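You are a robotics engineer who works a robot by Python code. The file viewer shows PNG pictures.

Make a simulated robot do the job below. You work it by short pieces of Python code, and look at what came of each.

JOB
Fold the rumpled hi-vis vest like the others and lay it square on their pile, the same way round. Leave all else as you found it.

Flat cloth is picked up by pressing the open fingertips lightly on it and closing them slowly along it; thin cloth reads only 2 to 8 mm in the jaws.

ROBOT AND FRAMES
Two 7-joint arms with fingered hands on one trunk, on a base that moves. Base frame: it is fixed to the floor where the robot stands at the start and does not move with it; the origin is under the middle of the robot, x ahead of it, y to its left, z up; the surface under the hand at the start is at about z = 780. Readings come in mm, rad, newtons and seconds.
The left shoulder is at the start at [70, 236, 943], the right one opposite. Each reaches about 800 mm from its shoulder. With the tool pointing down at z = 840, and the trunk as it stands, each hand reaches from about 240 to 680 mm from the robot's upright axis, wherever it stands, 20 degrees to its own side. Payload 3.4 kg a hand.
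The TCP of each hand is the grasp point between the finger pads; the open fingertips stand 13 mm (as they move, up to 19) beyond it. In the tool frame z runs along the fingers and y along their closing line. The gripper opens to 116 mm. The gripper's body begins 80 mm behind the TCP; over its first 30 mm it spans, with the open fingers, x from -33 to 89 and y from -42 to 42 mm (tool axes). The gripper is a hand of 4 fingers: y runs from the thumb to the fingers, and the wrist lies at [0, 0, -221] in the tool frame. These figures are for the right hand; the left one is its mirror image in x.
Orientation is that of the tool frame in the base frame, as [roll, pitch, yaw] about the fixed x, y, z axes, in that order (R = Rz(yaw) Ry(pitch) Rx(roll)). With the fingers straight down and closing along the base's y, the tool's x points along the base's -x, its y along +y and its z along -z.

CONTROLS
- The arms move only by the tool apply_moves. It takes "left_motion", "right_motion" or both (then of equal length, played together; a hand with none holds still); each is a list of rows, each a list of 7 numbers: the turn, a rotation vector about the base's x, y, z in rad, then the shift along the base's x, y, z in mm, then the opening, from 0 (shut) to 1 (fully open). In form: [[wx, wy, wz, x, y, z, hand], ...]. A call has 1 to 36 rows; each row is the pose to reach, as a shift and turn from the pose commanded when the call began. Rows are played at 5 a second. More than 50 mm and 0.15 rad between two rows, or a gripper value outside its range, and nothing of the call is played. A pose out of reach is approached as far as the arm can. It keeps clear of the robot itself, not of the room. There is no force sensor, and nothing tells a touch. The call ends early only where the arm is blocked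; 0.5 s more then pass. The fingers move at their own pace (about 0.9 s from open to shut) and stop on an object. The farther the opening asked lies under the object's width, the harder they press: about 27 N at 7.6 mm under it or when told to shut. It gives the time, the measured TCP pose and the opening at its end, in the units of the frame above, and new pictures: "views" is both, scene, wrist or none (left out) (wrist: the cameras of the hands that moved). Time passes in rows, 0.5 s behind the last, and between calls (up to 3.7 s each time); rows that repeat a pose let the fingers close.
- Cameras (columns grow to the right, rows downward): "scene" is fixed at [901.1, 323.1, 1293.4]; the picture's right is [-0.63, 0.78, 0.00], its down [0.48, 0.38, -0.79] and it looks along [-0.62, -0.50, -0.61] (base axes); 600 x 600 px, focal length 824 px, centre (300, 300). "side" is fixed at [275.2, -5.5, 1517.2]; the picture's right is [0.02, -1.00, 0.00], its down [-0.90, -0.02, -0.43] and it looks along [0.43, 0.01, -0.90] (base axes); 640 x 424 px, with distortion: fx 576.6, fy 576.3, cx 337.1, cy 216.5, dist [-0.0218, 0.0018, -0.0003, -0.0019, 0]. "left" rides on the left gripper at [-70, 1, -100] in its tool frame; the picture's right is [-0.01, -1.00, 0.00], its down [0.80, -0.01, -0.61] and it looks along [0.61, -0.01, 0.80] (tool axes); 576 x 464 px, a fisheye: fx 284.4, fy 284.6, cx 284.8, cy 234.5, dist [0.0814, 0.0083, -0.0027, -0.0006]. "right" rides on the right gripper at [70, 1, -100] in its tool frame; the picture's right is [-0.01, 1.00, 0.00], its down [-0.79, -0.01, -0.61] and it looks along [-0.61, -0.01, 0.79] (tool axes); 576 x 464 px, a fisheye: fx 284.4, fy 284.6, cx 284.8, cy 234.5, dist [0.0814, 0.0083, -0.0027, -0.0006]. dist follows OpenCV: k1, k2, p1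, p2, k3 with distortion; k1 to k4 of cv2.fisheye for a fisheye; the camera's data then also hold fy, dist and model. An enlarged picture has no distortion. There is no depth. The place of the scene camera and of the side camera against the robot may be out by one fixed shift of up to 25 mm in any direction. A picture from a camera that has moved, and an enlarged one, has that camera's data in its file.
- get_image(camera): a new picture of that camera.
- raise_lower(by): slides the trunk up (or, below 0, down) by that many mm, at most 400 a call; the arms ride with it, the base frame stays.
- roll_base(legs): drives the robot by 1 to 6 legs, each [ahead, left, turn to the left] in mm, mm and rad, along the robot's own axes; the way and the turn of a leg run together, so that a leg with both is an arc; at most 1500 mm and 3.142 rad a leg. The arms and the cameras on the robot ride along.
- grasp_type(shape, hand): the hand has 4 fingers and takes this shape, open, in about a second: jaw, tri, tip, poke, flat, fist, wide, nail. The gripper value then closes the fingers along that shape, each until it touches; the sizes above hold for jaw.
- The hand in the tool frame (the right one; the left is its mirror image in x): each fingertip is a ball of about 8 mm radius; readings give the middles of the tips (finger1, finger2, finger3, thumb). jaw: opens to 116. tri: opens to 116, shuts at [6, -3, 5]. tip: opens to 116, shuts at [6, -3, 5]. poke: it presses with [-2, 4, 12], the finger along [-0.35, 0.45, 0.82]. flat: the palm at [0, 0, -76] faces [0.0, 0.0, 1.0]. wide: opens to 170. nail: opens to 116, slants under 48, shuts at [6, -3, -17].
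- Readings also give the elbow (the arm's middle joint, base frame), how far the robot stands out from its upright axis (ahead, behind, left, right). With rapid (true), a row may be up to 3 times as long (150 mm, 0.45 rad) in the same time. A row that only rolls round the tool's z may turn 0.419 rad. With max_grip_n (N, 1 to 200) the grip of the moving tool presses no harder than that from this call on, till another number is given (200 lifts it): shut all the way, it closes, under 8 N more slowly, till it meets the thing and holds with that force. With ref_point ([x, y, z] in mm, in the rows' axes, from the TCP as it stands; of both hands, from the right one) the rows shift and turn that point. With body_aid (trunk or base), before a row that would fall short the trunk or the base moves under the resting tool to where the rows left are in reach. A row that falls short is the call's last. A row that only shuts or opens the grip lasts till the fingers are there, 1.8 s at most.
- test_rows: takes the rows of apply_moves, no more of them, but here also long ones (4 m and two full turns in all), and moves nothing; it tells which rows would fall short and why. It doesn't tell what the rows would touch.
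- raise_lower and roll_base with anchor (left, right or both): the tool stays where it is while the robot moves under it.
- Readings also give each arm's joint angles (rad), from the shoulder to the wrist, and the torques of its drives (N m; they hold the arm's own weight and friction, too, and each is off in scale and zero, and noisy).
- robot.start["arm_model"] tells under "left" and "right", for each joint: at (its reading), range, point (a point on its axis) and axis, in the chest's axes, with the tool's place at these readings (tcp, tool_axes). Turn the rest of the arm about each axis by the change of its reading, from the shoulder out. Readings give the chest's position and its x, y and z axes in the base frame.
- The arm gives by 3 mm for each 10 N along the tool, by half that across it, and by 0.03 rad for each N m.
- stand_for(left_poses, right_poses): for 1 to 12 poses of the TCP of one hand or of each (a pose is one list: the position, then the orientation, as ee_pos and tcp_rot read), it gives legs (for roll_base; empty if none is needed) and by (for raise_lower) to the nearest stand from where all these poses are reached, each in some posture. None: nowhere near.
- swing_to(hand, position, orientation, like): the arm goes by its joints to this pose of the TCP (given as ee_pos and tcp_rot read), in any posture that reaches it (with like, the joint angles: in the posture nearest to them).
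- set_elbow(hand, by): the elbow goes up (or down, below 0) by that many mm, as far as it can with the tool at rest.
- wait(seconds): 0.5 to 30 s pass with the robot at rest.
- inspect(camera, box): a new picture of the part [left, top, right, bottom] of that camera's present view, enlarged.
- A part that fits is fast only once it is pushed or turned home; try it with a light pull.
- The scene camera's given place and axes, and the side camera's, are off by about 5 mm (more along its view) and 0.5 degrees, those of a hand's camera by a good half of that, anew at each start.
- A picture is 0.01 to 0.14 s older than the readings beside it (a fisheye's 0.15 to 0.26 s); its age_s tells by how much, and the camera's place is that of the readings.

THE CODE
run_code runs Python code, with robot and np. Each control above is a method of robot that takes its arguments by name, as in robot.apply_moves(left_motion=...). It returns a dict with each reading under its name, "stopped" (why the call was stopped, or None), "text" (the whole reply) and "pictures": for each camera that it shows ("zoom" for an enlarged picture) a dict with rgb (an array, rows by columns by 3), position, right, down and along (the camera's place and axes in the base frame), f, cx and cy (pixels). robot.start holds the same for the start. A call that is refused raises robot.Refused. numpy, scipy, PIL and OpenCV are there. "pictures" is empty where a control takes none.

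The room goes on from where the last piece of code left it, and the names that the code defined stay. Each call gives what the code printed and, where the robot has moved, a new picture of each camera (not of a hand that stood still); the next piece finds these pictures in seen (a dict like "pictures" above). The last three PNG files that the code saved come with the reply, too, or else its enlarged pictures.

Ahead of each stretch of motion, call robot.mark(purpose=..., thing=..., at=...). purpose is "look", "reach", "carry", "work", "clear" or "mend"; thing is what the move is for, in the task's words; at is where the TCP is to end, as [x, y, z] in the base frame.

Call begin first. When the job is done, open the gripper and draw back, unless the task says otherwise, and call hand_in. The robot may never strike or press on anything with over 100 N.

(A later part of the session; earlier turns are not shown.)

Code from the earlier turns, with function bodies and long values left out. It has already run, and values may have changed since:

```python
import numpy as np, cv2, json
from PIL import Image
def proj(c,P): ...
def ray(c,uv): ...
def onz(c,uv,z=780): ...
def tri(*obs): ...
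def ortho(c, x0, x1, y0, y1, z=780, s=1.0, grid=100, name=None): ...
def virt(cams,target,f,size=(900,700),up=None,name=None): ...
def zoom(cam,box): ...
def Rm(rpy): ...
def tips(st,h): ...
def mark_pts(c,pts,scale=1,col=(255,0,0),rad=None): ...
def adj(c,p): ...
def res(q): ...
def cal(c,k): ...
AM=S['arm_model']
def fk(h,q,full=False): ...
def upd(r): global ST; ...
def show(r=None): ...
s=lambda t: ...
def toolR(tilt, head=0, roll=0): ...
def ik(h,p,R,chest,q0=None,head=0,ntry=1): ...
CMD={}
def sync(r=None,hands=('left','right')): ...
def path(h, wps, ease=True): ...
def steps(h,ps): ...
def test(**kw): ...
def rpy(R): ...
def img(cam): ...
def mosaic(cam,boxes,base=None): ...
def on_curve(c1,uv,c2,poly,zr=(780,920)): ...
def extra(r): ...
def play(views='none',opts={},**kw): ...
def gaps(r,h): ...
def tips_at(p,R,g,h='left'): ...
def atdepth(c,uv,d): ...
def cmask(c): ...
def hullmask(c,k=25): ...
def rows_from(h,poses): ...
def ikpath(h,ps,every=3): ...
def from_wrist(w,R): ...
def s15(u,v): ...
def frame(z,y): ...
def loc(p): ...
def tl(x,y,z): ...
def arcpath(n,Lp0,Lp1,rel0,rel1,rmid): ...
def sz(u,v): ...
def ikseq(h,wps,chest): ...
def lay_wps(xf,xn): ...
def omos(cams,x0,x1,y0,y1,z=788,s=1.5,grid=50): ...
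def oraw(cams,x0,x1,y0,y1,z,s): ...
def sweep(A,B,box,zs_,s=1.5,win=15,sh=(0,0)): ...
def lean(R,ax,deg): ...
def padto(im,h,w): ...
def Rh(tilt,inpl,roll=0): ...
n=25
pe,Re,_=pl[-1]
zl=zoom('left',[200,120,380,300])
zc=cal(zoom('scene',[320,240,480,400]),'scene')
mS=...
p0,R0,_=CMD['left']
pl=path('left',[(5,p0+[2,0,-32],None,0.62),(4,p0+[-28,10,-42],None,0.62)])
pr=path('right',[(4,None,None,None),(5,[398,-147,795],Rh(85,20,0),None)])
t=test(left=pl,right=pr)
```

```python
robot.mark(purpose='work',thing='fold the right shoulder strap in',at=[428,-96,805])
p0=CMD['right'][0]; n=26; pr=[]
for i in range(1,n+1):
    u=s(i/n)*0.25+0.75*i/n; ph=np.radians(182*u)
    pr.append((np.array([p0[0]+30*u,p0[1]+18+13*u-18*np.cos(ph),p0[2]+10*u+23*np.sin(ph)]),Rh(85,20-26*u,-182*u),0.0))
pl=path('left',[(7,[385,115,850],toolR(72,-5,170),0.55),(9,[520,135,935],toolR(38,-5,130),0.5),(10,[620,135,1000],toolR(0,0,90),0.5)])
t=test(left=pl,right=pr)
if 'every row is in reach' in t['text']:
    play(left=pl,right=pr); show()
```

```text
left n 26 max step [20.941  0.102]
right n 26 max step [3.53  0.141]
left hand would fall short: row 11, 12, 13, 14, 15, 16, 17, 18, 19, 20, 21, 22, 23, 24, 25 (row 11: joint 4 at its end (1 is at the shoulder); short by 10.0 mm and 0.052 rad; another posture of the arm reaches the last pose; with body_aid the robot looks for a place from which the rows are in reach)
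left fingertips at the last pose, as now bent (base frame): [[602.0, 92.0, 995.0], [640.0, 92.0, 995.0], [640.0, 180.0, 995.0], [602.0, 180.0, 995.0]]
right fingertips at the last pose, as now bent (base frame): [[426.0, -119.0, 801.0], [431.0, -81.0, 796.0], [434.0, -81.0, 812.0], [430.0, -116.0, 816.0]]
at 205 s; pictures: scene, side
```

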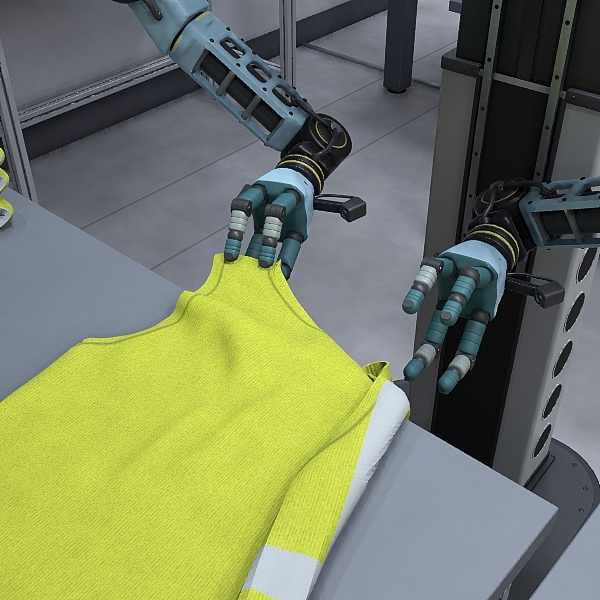

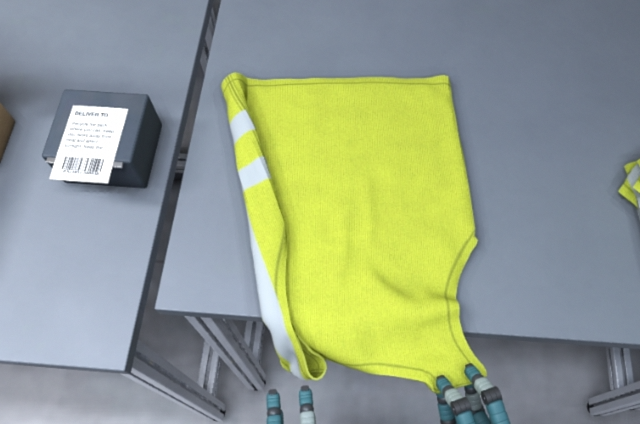

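```python
pl=path('left',[(7,[405,130,850],toolR(58,-5,165),0.55),(9,[565,145,895],toolR(22,-3,125),0.5),(10,[650,140,960],toolR(0,0,90),0.5)])
t=test(left=pl,right=pr)
if 'every row is in reach' in t['text']:
    play(left=pl,right=pr); show()
```

```text
left n 26 max step [24.218  0.106]
right n 26 max step [3.53  0.141]
every row is in reach
left fingertips at the last pose, as now bent (base frame): [[632.0, 97.0, 955.0], [670.0, 97.0, 955.0], [670.0, 185.0, 955.0], [632.0, 185.0, 955.0]]
right fingertips at the last pose, as now bent (base frame): [[426.0, -119.0, 801.0], [431.0, -81.0, 796.0], [434.0, -81.0, 812.0], [430.0, -116.0, 816.0]]
["left joints allow a turn about the tool's z of: [2.094, -4.014]", "right joints allow a turn about the tool's z of: [4.189, -1.92]"]
left at [652.4, 141.6, 958.9] err [ 2.4  1.6 -1.1] 0.005 w 58.5 gaps [75.3, 74.1]
right at [426.8, -98.7, 802.9] err [-1.2 -0.7 -1.3] 0.004 w 12.4 gaps [15.1, 15.1]
left [652.4 141.6 958.9] [-3.139e+00  1.000e-03 -4.000e-03] w 58.5 q [ 1.06  0.5  -0.91  1.42  1.05 -1.86 -0.88] elb [ 408.  310. 1110.]
right [426.8 -98.7 802.9] [-1.661 -0.046 -1.672] w 12.4 q [ 0.26  0.38 -1.79  1.62 -1.22 -1.76 -1.22] elb [ 238. -347.  958.]
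base [107.1, -35.2, -0.003] chest [110.8, -35.9, 1217.4] t 212.2
at 212 s; pictures: scene, right, left, side
```

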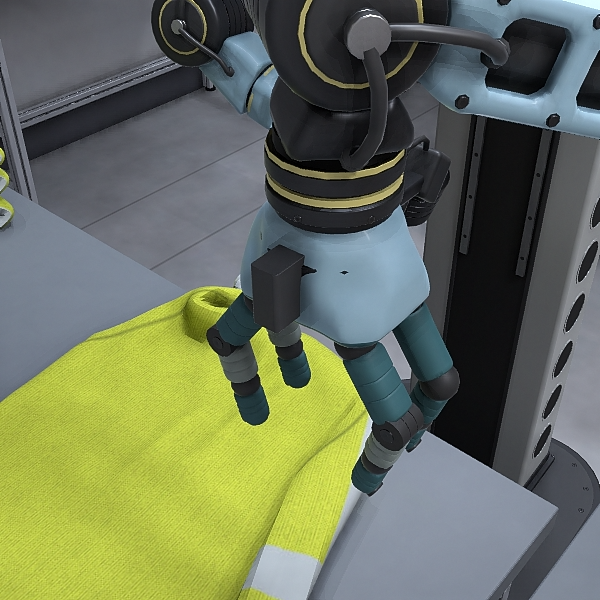

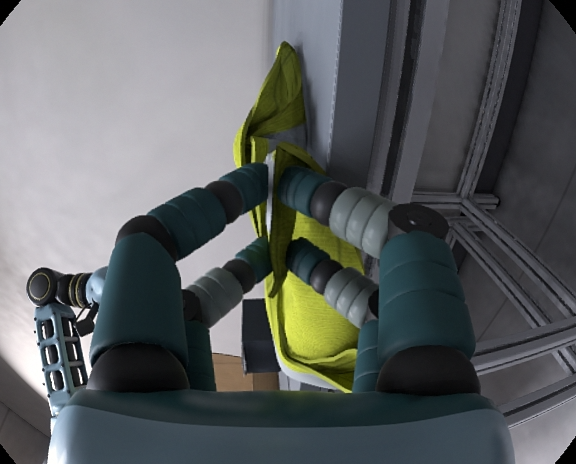

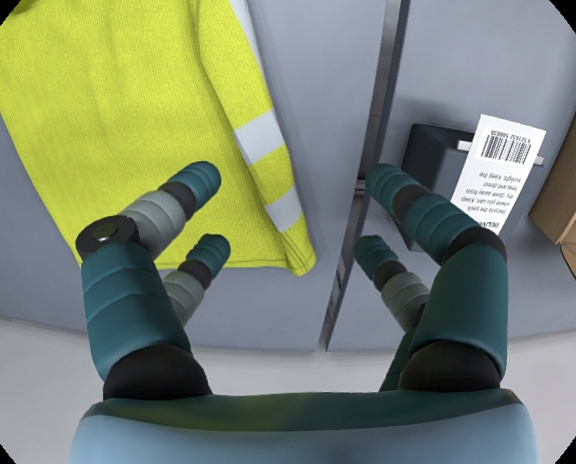

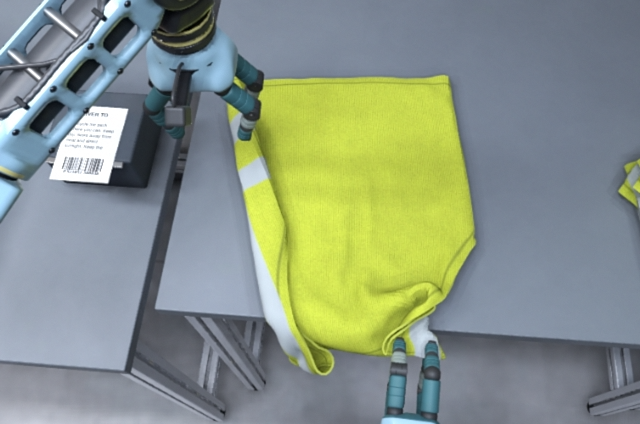

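```python
pr=path('right',[(7,[384,-100,828],Rh(85,-6,-182),None)])
t=test(right=pr)
if 'every row is in reach' in t['text']:
    play(right=pr); show()
```

```text
right n 7 max step [10.655  0.   ]
every row is in reach
right fingertips at the last pose, as now bent (base frame): [[382.0, -121.0, 825.0], [386.0, -83.0, 821.0], [390.0, -83.0, 836.0], [385.0, -120.0, 840.0]]
["right joints allow a turn about the tool's z of: [4.189, -1.745]"]
right at [385.2, -102.0, 828.1] err [ 1.2 -2.   0.1] 0.005 w 12.4 gaps [15.1, 15.1]
left [652.3 141.5 959. ] [-3.139e+00  1.000e-03 -4.000e-03] w 58.5 q [ 1.06  0.5  -0.91  1.42  1.05 -1.86 -0.88] elb [ 408.  310. 1110.]
right [ 385.2 -102.   828.1] [-1.662 -0.046 -1.672] w 12.4 q [ 0.04  0.44 -1.66  1.74 -1.43 -1.72 -1.32] elb [ 188. -362.  957.]
base [107.1, -35.2, -0.003] chest [110.6, -36.0, 1217.9] t 214.0
at 214 s; pictures: scene, right, side
```

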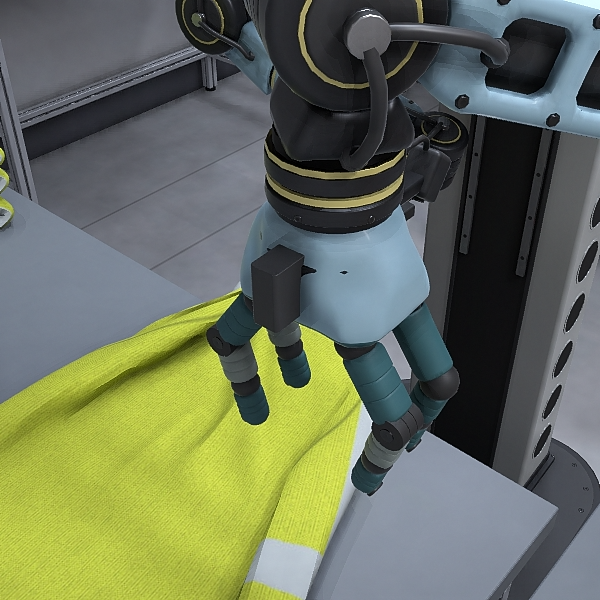

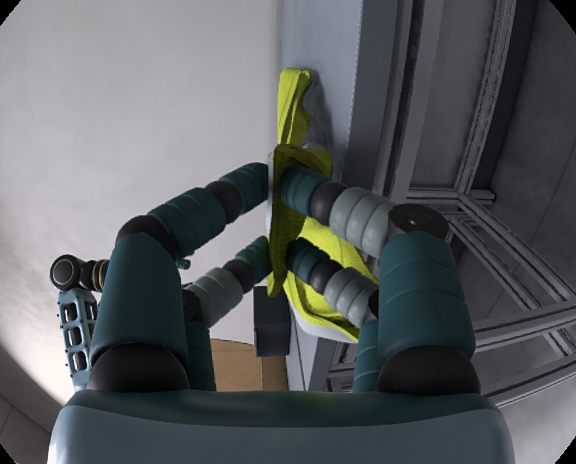

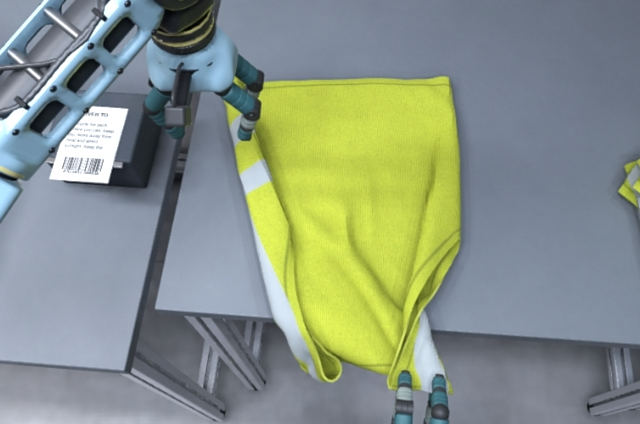

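```python
import inspect as _i
sd=mosaic('side',[(170,40,340,210),(320,40,490,210),(170,190,340,360),(320,190,490,360)])
m=omos(sd,330,900,-260,250,z=788,s=1.7)
Image.fromarray(m).save('map.png')
sc=mosaic('scene',[(100,100,350,350),(300,100,550,350),(100,300,350,550),(300,300,550,550)])
v=virt(sc,(600,-20,790),1300,size=(1000,750),name='scene.png')
Image.fromarray(sd[0]['rgb']).save('side.png')
```

```text
at 214 s; pictures: map.png, scene.png, side.png
```

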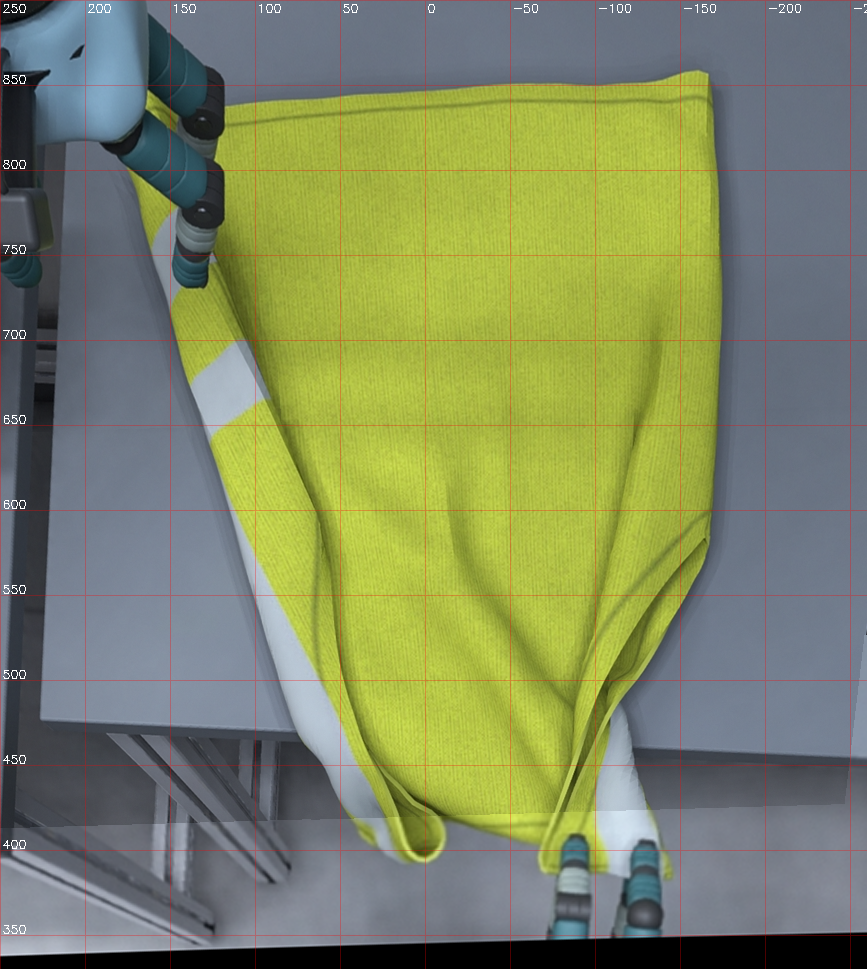

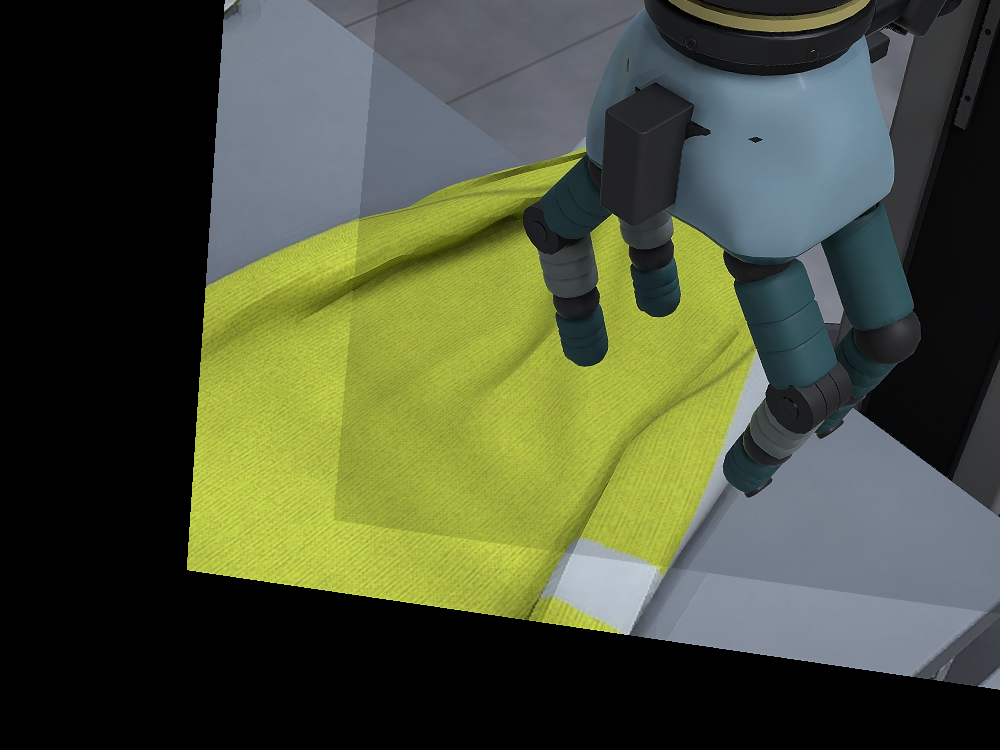

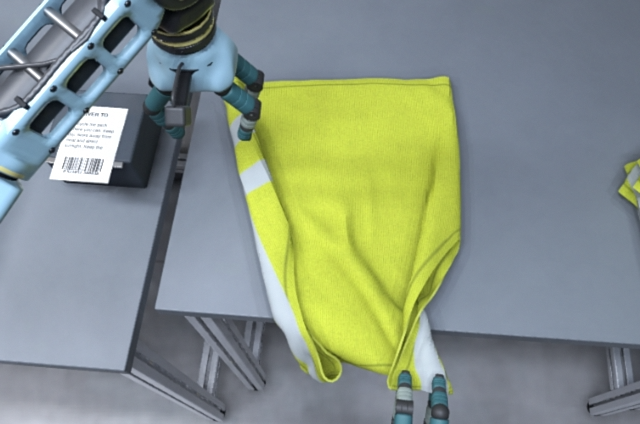

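```python
cl,_=img('left'); cr,_=img('right'); cs,_=img('scene')
Image.fromarray(cv2.resize(cl['rgb'],None,fx=1.7,fy=1.7,interpolation=cv2.INTER_CUBIC)).save('l.png')
Image.fromarray(cv2.resize(cr['rgb'],None,fx=1.7,fy=1.7,interpolation=cv2.INTER_CUBIC)).save('r.png')
Image.fromarray(cv2.resize(cs['rgb'],None,fx=1.5,fy=1.5,interpolation=cv2.INTER_CUBIC)).save('s.png')
print(cl['position'],cr['position'])
```

```text
[ 581.4  140.4 1059.3] [ 280.  -159.5  838.9]
at 214 s; pictures: l.png, r.png, s.png
```

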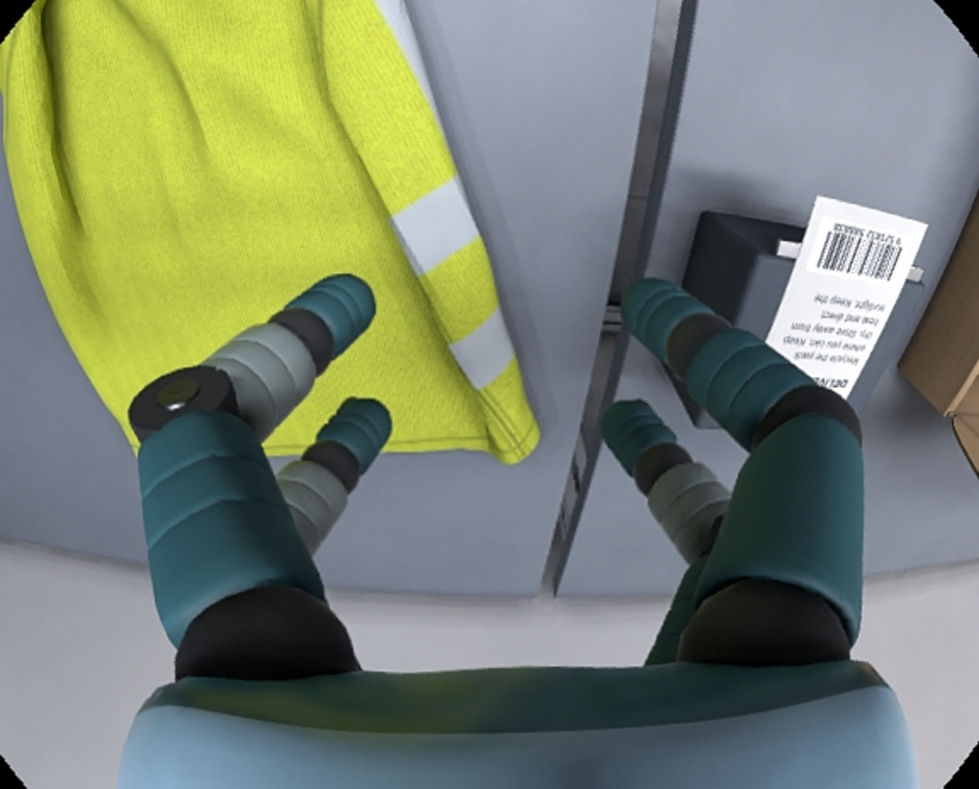

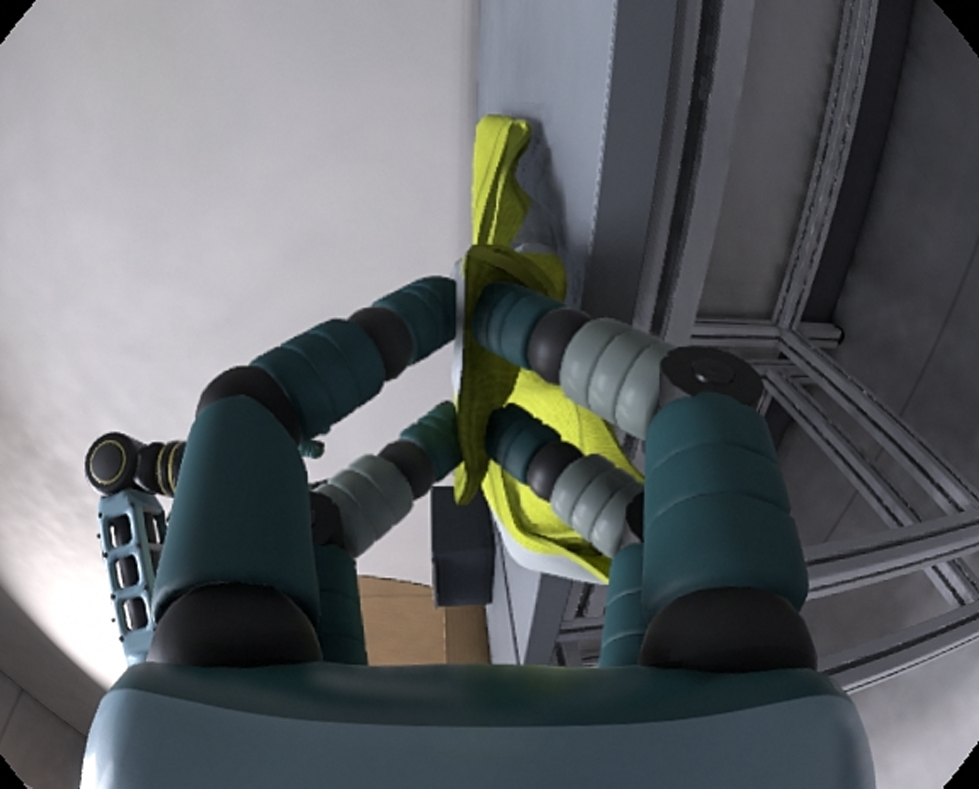

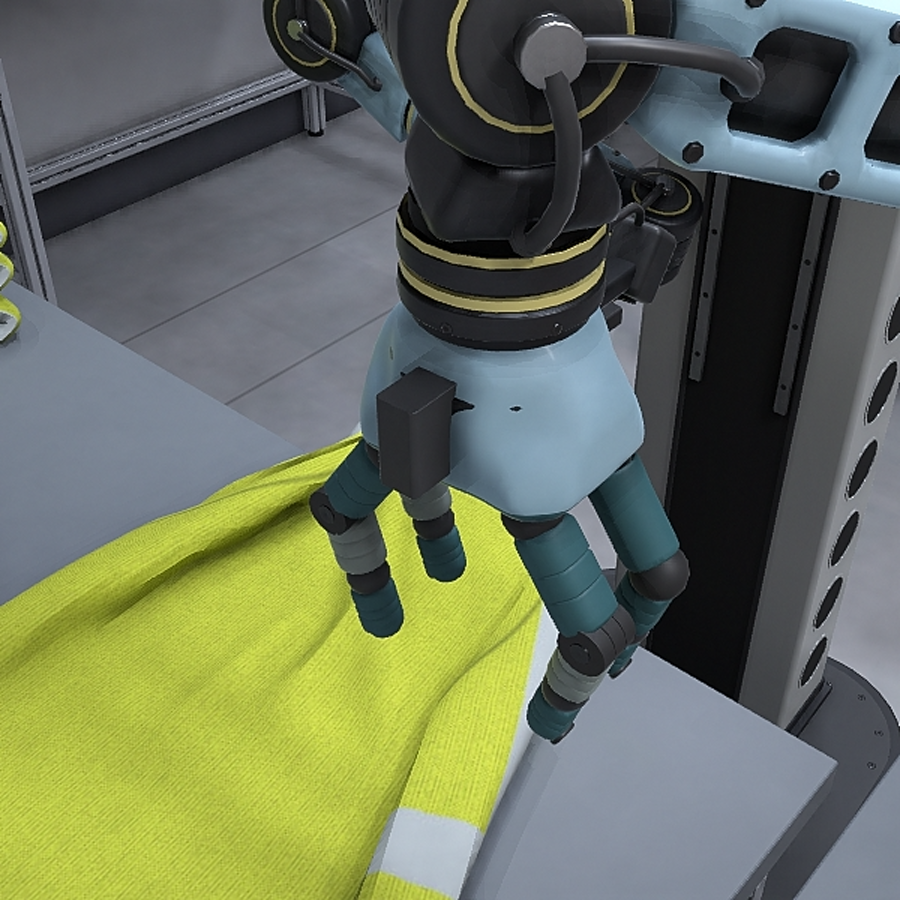

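```python
G=dict(globals())
for k,v in G.items():
    try:
        if isinstance(v,list) and len(v)>2 and isinstance(v[0],tuple) and len(v[0])==3 and np.shape(v[0][1])==(3,3):
            print(k,len(v),np.round(v[0][0]),round(float(v[0][2]),2),'->',np.round(v[-1][0]),round(float(v[-1][2]),2))
    except Exception as e: pass
import linecache,os,glob
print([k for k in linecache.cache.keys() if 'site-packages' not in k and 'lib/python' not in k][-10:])
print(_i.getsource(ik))
z=zoom('side',(280,290,480,410)); Image.fromarray(z['rgb']).save('z1.png')
z=zoom('left',(220,90,360,290)); Image.fromarray(z['rgb']).save('z2.png')
z=zoom('side',(200,60,480,300)); Image.fromarray(z['rgb']).save('z3.png')
```

```text
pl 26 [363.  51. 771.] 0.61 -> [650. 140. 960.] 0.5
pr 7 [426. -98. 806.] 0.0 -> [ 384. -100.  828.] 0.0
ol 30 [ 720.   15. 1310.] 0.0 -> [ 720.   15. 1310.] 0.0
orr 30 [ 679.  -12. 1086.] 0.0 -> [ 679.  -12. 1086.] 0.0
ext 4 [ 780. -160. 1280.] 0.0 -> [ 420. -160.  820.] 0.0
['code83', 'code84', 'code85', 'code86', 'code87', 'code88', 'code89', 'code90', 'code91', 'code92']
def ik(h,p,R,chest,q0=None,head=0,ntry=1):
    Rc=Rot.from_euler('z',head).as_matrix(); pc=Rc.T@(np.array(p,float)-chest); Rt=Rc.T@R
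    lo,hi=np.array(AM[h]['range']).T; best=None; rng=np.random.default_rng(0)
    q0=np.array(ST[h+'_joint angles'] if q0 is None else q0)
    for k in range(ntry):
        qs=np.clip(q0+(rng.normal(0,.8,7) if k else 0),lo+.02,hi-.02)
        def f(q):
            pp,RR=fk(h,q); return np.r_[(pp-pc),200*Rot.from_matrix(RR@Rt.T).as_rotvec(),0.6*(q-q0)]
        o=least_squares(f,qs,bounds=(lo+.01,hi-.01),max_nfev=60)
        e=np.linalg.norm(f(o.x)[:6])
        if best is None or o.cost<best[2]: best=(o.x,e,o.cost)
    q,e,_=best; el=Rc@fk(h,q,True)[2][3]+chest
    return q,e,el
at 214 s; pictures: z1.png, z2.png, z3.png
```

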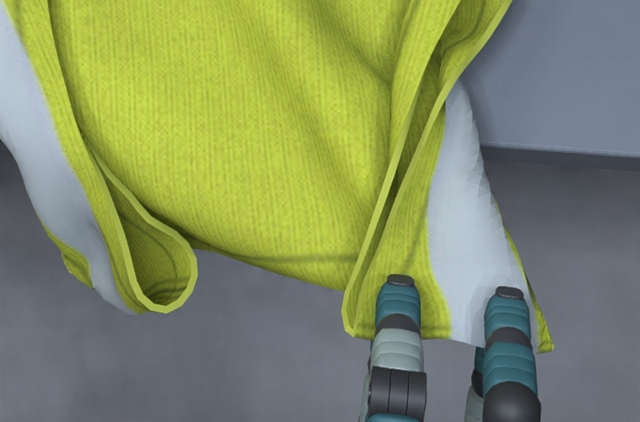

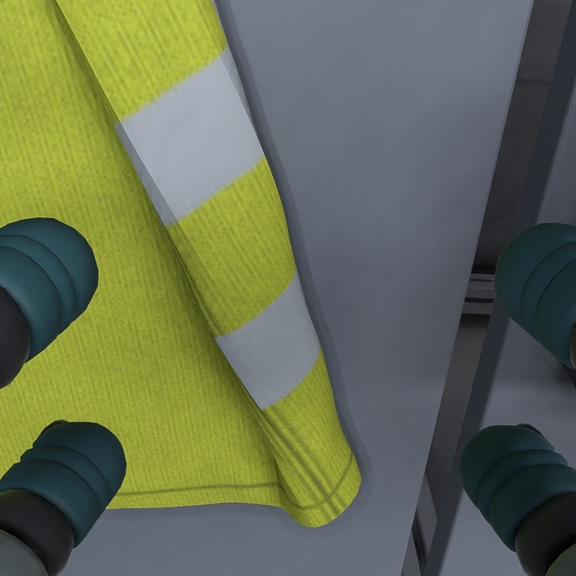

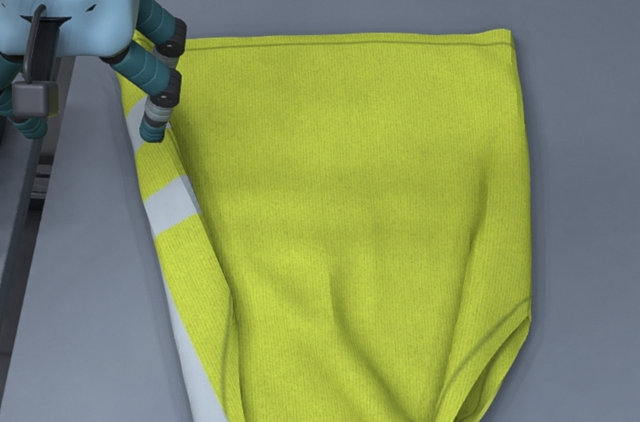

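```python
zr=zoom('right',(250,55,350,185)); zs=cal(zoom('side',(380,180,520,320)),'side'); zc=cal(zoom('scene',(60,270,260,470)),'scene')
Image.fromarray(zr['rgb']).save('z1.png'); Image.fromarray(zs['rgb']).save('z2.png'); Image.fromarray(zc['rgb']).save('z3.png')
print(zr['rgb'].shape,zs['rgb'].shape,zc['rgb'].shape)
print(AM['left']['range'])
```

```text
(576, 576, 3) (422, 640, 3) (600, 600, 3)
[[-1.15192, 2.96706], [-0.40143, 2.56563], [-2.56563, 2.56563], [0.03491, 2.51327], [-2.86234, 2.86234], [-2.00713, 2.00713], [-3.00197, 3.00197]]
at 214 s; pictures: z1.png, z2.png, z3.png
```

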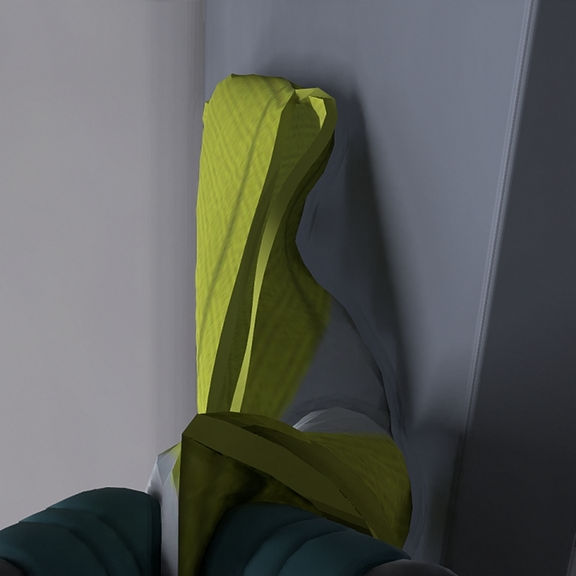

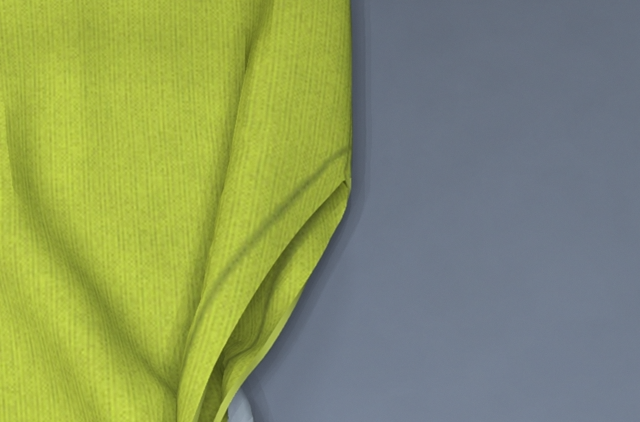

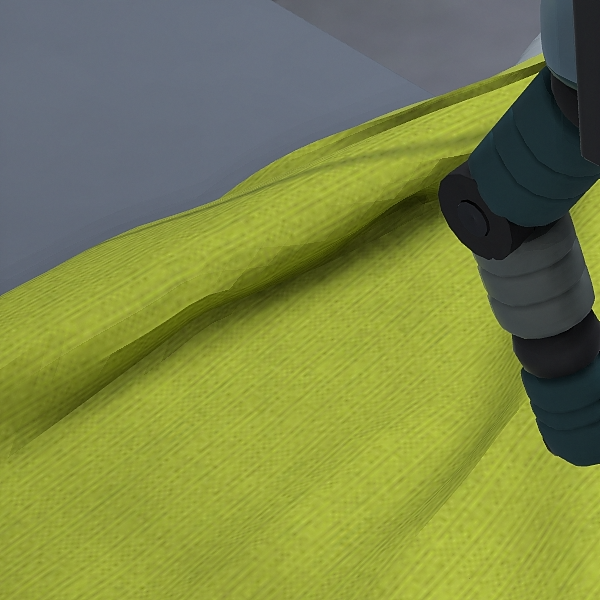

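```python
print('armpit inner', tri((zs,(346,181)),(zr,(298,92))))
print('armpit outer', tri((zs,(351,175)),(zr,(300,88))))
print('lowest front edge', tri((zs,(346,215)),(zr,(335,125))))
for uv in [(280,230),(240,300),(205,400)]:
    for uv2 in [(270,190),(240,280),(225,350),(215,410)]:
        p,e=tri((zs,uv),(zr,uv2))
        if e.max()<2.5: print(uv,uv2,p,e)
print('top of arch along ray', [atdepth(zr,(215,80),d).round() for d in (300,400,500,570)] if False else '')
d=ray(zr,(228,76)); print([ (zr['position']+d*t).round() for t in (300,400,500,570)])
d=ray(zr,(203,120)); print([ (zr['position']+d*t).round() for t in (300,400,500,570)])
d=ray(zr,(197,300)); print([ (zr['position']+d*t).round() for t in (200,250,300,400)])
d=ray(zr,(298,235)); print([ (zr['position']+d*t).round() for t in (200,250,300,400)])
```

```text
armpit inner (array([ 581.4, -163.8,  792.3]), array([0.3, 0.3]))
armpit outer (array([ 584.6, -165.5,  791.6]), array([1.2, 1.2]))
lowest front edge (array([ 567.1, -160.7,  786.3]), array([3.7, 3.7]))
(240, 300) (225, 350) [ 517.4 -114.   814.2] [2.3 2.3]
top of arch along ray 
[array([ 578., -166.,  809.]), array([ 678., -168.,  800.]), array([ 777., -171.,  790.]), array([ 847., -172.,  783.])]
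[array([ 579., -157.,  815.]), array([ 679., -156.,  807.]), array([ 778., -156.,  799.]), array([ 848., -155.,  794.])]
[array([ 477., -132.,  824.]), array([ 527., -125.,  820.]), array([ 576., -118.,  816.]), array([ 675., -104.,  809.])]
[array([ 477., -142.,  807.]), array([ 526., -138.,  799.]), array([ 575., -133.,  791.]), array([ 673., -124.,  775.])]
at 214 s; pictures: none, as the robot has not moved
```

```python
robot.mark(purpose='work',thing='fold the right side of the vest in by its strap',at=[396,-62,880])
pr=path('right',[(9,[396,-62,880],Rh(85,-2,-182),None)])
t=test(right=pr)
if 'every row is in reach' in t['text']:
    play(right=pr); show()
    def smap(name='map.png',x0=330,x1=920,y0=-260,y1=250,z=788):
        sd=mosaic('side',[(170,20,340,210),(320,20,490,210),(170,190,340,380),(320,190,490,380)])
        Image.fromarray(omos(sd,x0,x1,y0,y1,z=z,s=1.7)).save(name); return sd
    sd=smap()
    zr=zoom('right',(200,20,400,220)); Image.fromarray(zr['rgb']).save('z1.png')
```

```text
right n 9 max step [1.0874e+01 8.0000e-03]
every row is in reach
right fingertips at the last pose, as now bent (base frame): [[395.0, -83.0, 877.0], [397.0, -45.0, 873.0], [400.0, -44.0, 888.0], [398.0, -82.0, 892.0]]
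["right joints allow a turn about the tool's z of: [4.538, -1.571]"]
right at [397.6, -62.6, 880.4] err [ 1.6 -0.6  0.4] 0.006 w 12.4 gaps [15.1, 15.1]
left [652.4 141.5 958.9] [-3.139e+00  1.000e-03 -4.000e-03] w 58.5 q [ 1.06  0.5  -0.91  1.42  1.05 -1.86 -0.88] elb [ 408.  310. 1110.]
right [397.6 -62.6 880.4] [-1.664 -0.037 -1.603] w 12.4 q [ 0.08  0.4  -1.66  1.9  -1.43 -1.67 -1.52] elb [ 196. -356.  956.]
base [107.1, -35.2, -0.003] chest [110.7, -35.9, 1217.9] t 216.5
at 216 s; pictures: scene, right, side, map.png, z1.png
```

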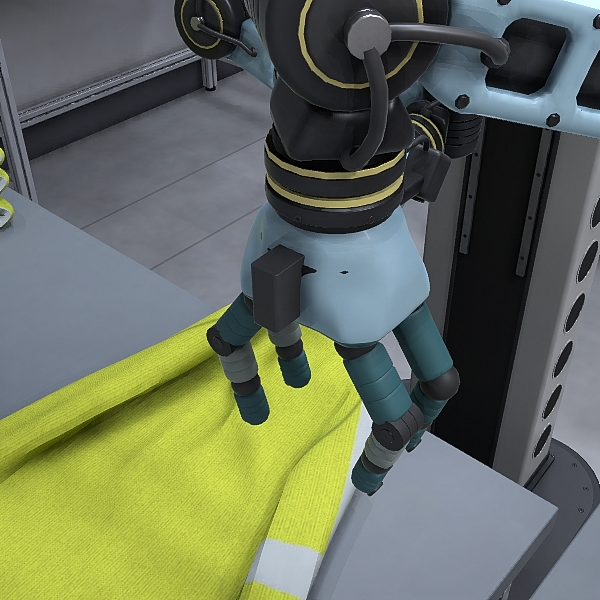

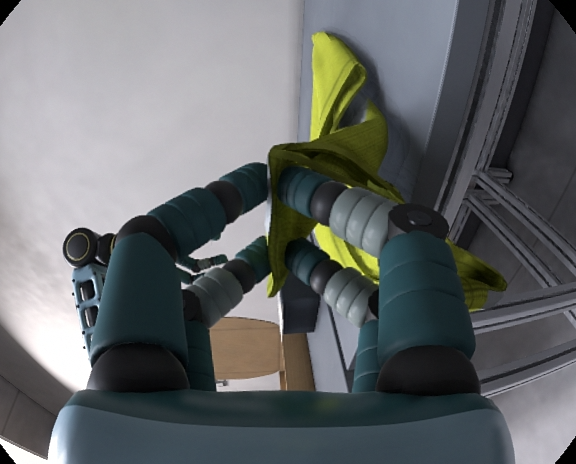

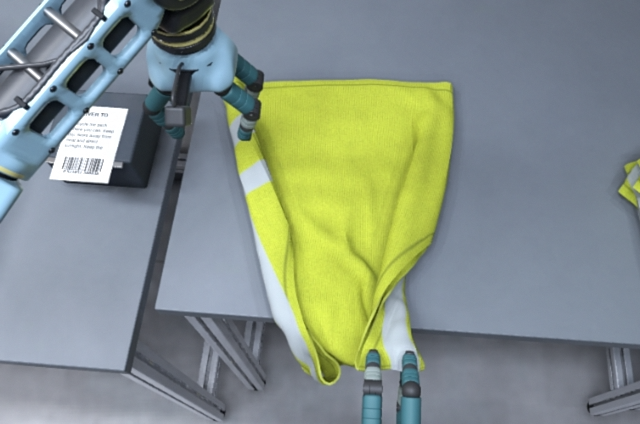

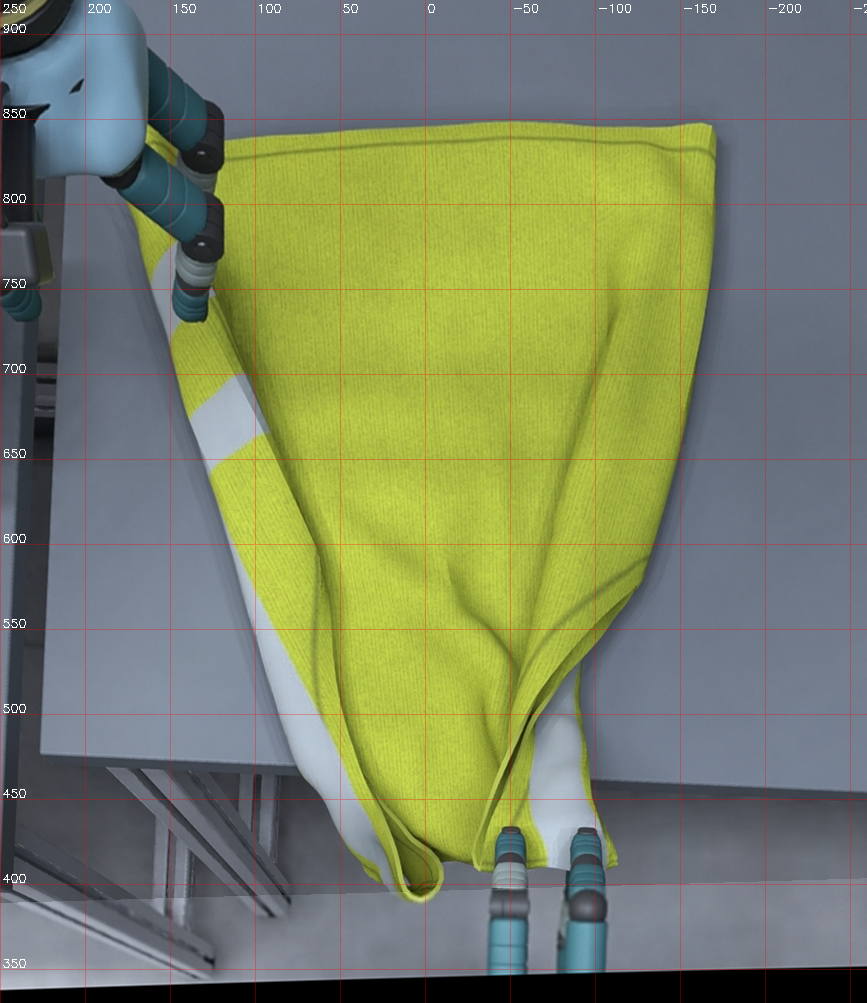

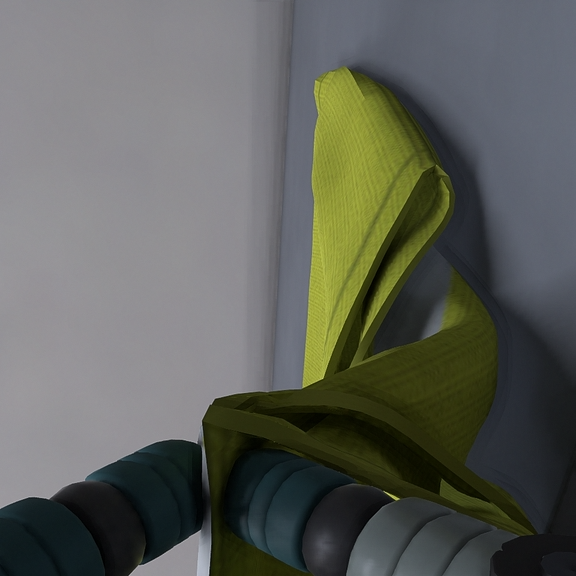

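```python
zs=cal(zoom('side',(340,190,500,380)),'side'); zr=zoom('right',(290,20,410,150))
Image.fromarray(cv2.resize(zs['rgb'],None,fx=1.5,fy=1.5,interpolation=cv2.INTER_CUBIC)).save('z2.png'); Image.fromarray(cv2.resize(zr['rgb'],None,fx=1.5,fy=1.5,interpolation=cv2.INTER_CUBIC)).save('z1.png')
zl=zoom('left',(0,0,200,200)); Image.fromarray(zl['rgb']).save('z3.png')
```

```text
at 216 s; pictures: z2.png, z1.png, z3.png
```

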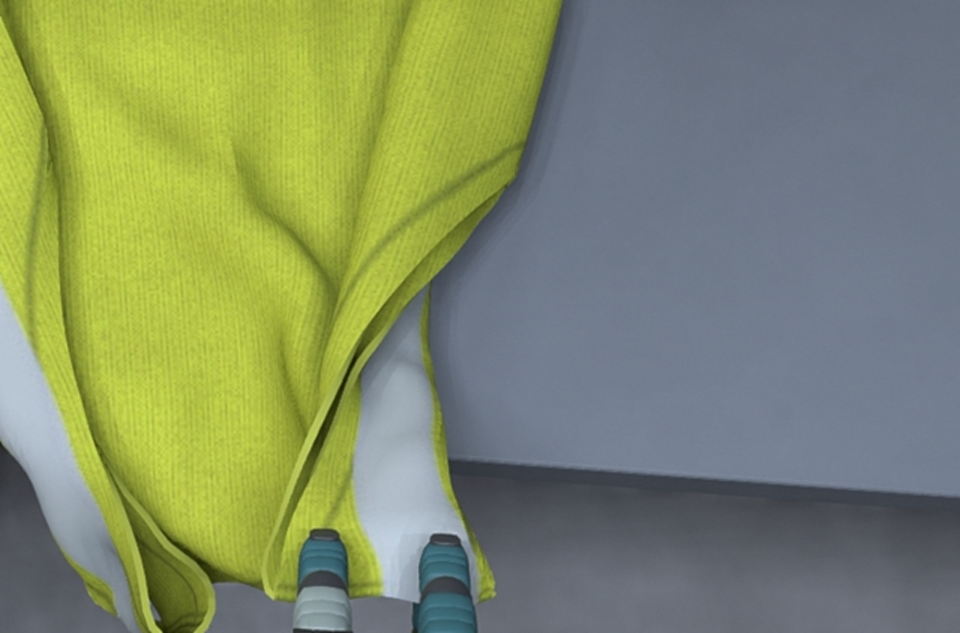

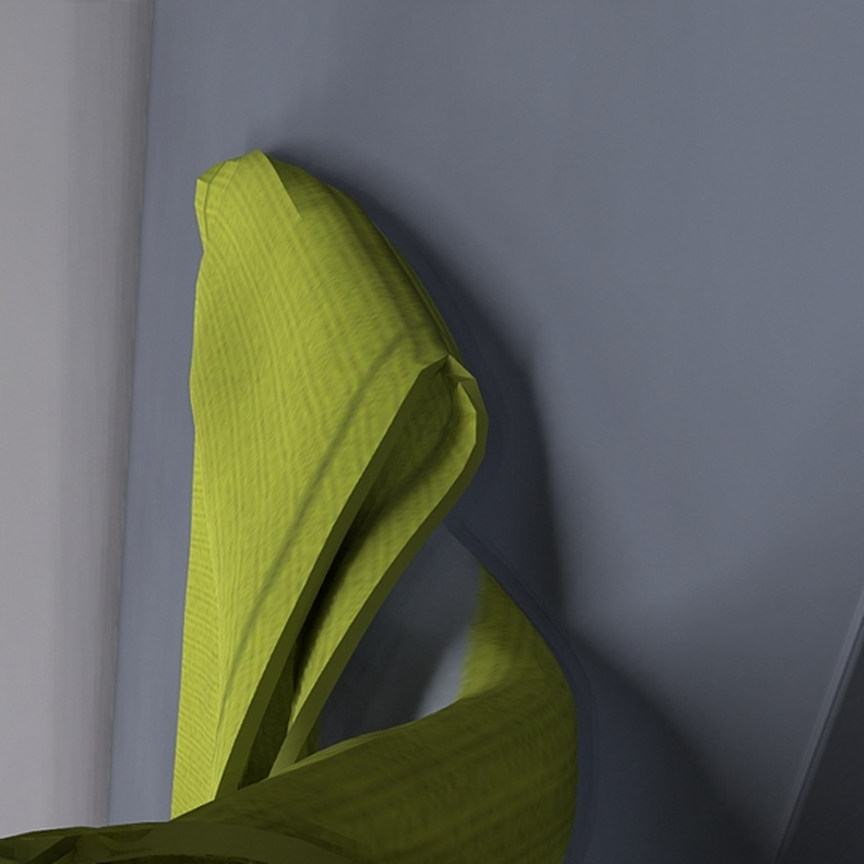

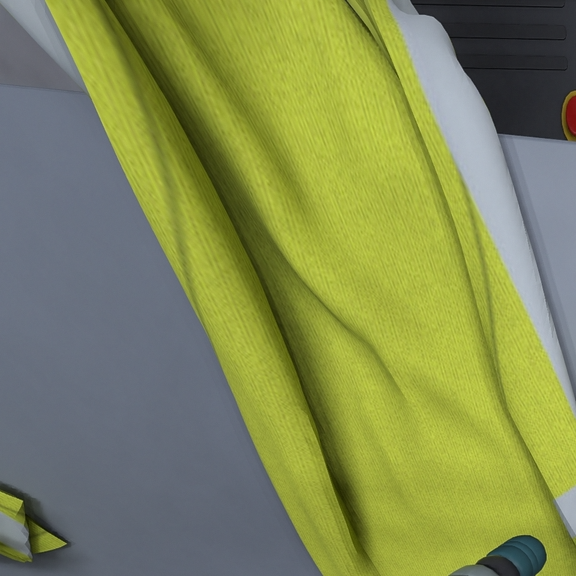

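```python
def curve3d(c1,P1,c2,P2):
    # for points on curve 1, find the crossing of curve 2 with the epipolar plane
    P2=np.array(P2,float); D=np.concatenate([np.linspace(P2[i],P2[i+1],40,endpoint=False) for i in range(len(P2)-1)]+[P2[-1:]])
    out=[]
    for uv in P1:
        res=[tri((c1,uv),(c2,d)) for d in D]; k=int(np.argmin([r[1].max() for r in res])); out.append(res[k]); print(res[k])
    return out
print('upper'); _=curve3d(zs,[s15(*p) for p in [(508,186),(460,222),(420,266),(380,318),(345,375)]],zr,[s15(*p) for p in [(445,360),(415,392),(360,480),(300,605),(245,750),(230,790)]])
print('lower'); _=curve3d(zs,[s15(*p) for p in [(500,200),(470,232),(430,280),(385,335),(355,380)]],zr,[s15(*p) for p in [(470,380),(482,420),(472,465),(400,560),(330,670),(285,765)]])
print('seam'); _=curve3d(zs,[s15(*p) for p in [(525,150),(545,80),(562,5)]],zr,[s15(*p) for p in [(455,352),(410,270),(350,195),(290,165)]])
print('inner wall foot', [onz(zr,s15(*p),784).round() for p in [(447,525),(485,570),(550,645),(578,720)]])
```

```text
upper
(array([ 569.5, -121.7,  797.3]), array([0.9, 0.9]))
(array([ 545.7, -100.4,  818. ]), array([0.1, 0.1]))
(array([522.3, -83. , 832.1]), array([0., 0.]))
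(array([498.4, -68.1, 843.3]), array([1.2, 1.2]))
(array([479.3, -64. , 845.7]), array([10.4, 10.4]))
lower
(array([ 564.8, -119. ,  794. ]), array([0.8, 0.8]))
(array([ 550.1, -107.1,  796.4]), array([0., 0.]))
(array([521. , -88. , 820.6]), array([0., 0.]))
(array([494.7, -71.5, 836.2]), array([2.3, 2.3]))
(array([479.5, -67.7, 838.6]), array([10., 10.]))
seam
(array([ 585.4, -130. ,  797.4]), array([0., 0.]))
(array([ 616.8, -139.5,  797.2]), array([0.1, 0.1]))
(array([ 651.2, -148.1,  797.9]), array([0., 0.]))
inner wall foot [array([591., -94., 784.]), array([567., -89., 784.]), array([533., -83., 784.]), array([517., -75., 784.])]
at 216 s; pictures: none, as the robot has not moved
```

```python
def ptip(tip,R,g,sx=-19,sy=1): return np.array(tip,float)-R@np.array([sx,sy*(6.5+59.5*g),5])
RA=toolR(40,13,180)
ppre=ptip((515,-104,797),RA,0.6); print(ppre)
pl=path('left',[(7,[600,0,975],toolR(15,5,130),0.55),(6,ppre+[-5,-12,75],toolR(36,12,172),0.6),(5,ppre,RA,0.6)])
t=test(left=pl); ikpath('left',pl,3)
# draw on the views
P=list(tips_at(ppre,RA,0.6))+[ppre+RA@np.array(v) for v in [(-70,0,-100),(-89,0,-100),(-19,60,-45)]]
print(np.round(P))
Image.fromarray(mark_pts(zs,P,scale=1.5,rad=8)).save('z2.png'); Image.fromarray(mark_pts(zr,P[:4]+[np.array([550,-99,792.]),np.array([572,-100,803.])],scale=1.5,rad=8)).save('z1.png')
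```

```text
[ 547.64103966 -115.96400027  827.95585934]
left n 18 max step [33.416  0.12 ]
every row is in reach
left fingertips at the last pose, as now bent (base frame): [[519.0, -102.0, 800.0], [528.0, -139.0, 800.0], [584.0, -126.0, 849.0], [575.0, -89.0, 848.0]]
  [648. 135. 961.] [ 1.06  0.5  -0.93  1.46  1.03 -1.84 -0.93] 0.0 [ 405.  312. 1110.]
  [628.  75. 969.] [ 1.06  0.45 -1.02  1.63  0.97 -1.82 -0.98] 0.0 [ 410.  297. 1107.]
  [600.   0. 975.] [ 1.09  0.32 -1.13  1.72  0.88 -1.81 -1.02] 0.0 [ 421.  262. 1106.]
  [565. -79. 949.] [ 1.13  0.09 -1.38  1.68  0.7  -1.81 -1.06] 0.0 [ 429.  197. 1107.]
  [ 543. -128.  903.] [ 1.13 -0.08 -1.64  1.57  0.54 -1.73 -1.16] 0.0 [ 422.  149. 1103.]
  [ 546. -120.  848.] [ 1.08 -0.09 -1.76  1.48  0.46 -1.63 -1.17] 0.0 [ 413.  148. 1086.]
  [ 548. -116.  828.] [ 1.06 -0.1  -1.82  1.44  0.42 -1.59 -1.18] 0.0 [ 409.  145. 1081.]
[[ 515. -104.  797.]
 [ 524. -141.  797.]
 [ 587. -126.  851.]
 [ 578.  -89.  851.]
 [ 469.  -62.  905.]
 [ 465.  -44.  905.]
 [ 470. -114.  824.]]
at 216 s; pictures: scene, side, z2.png, z1.png
```

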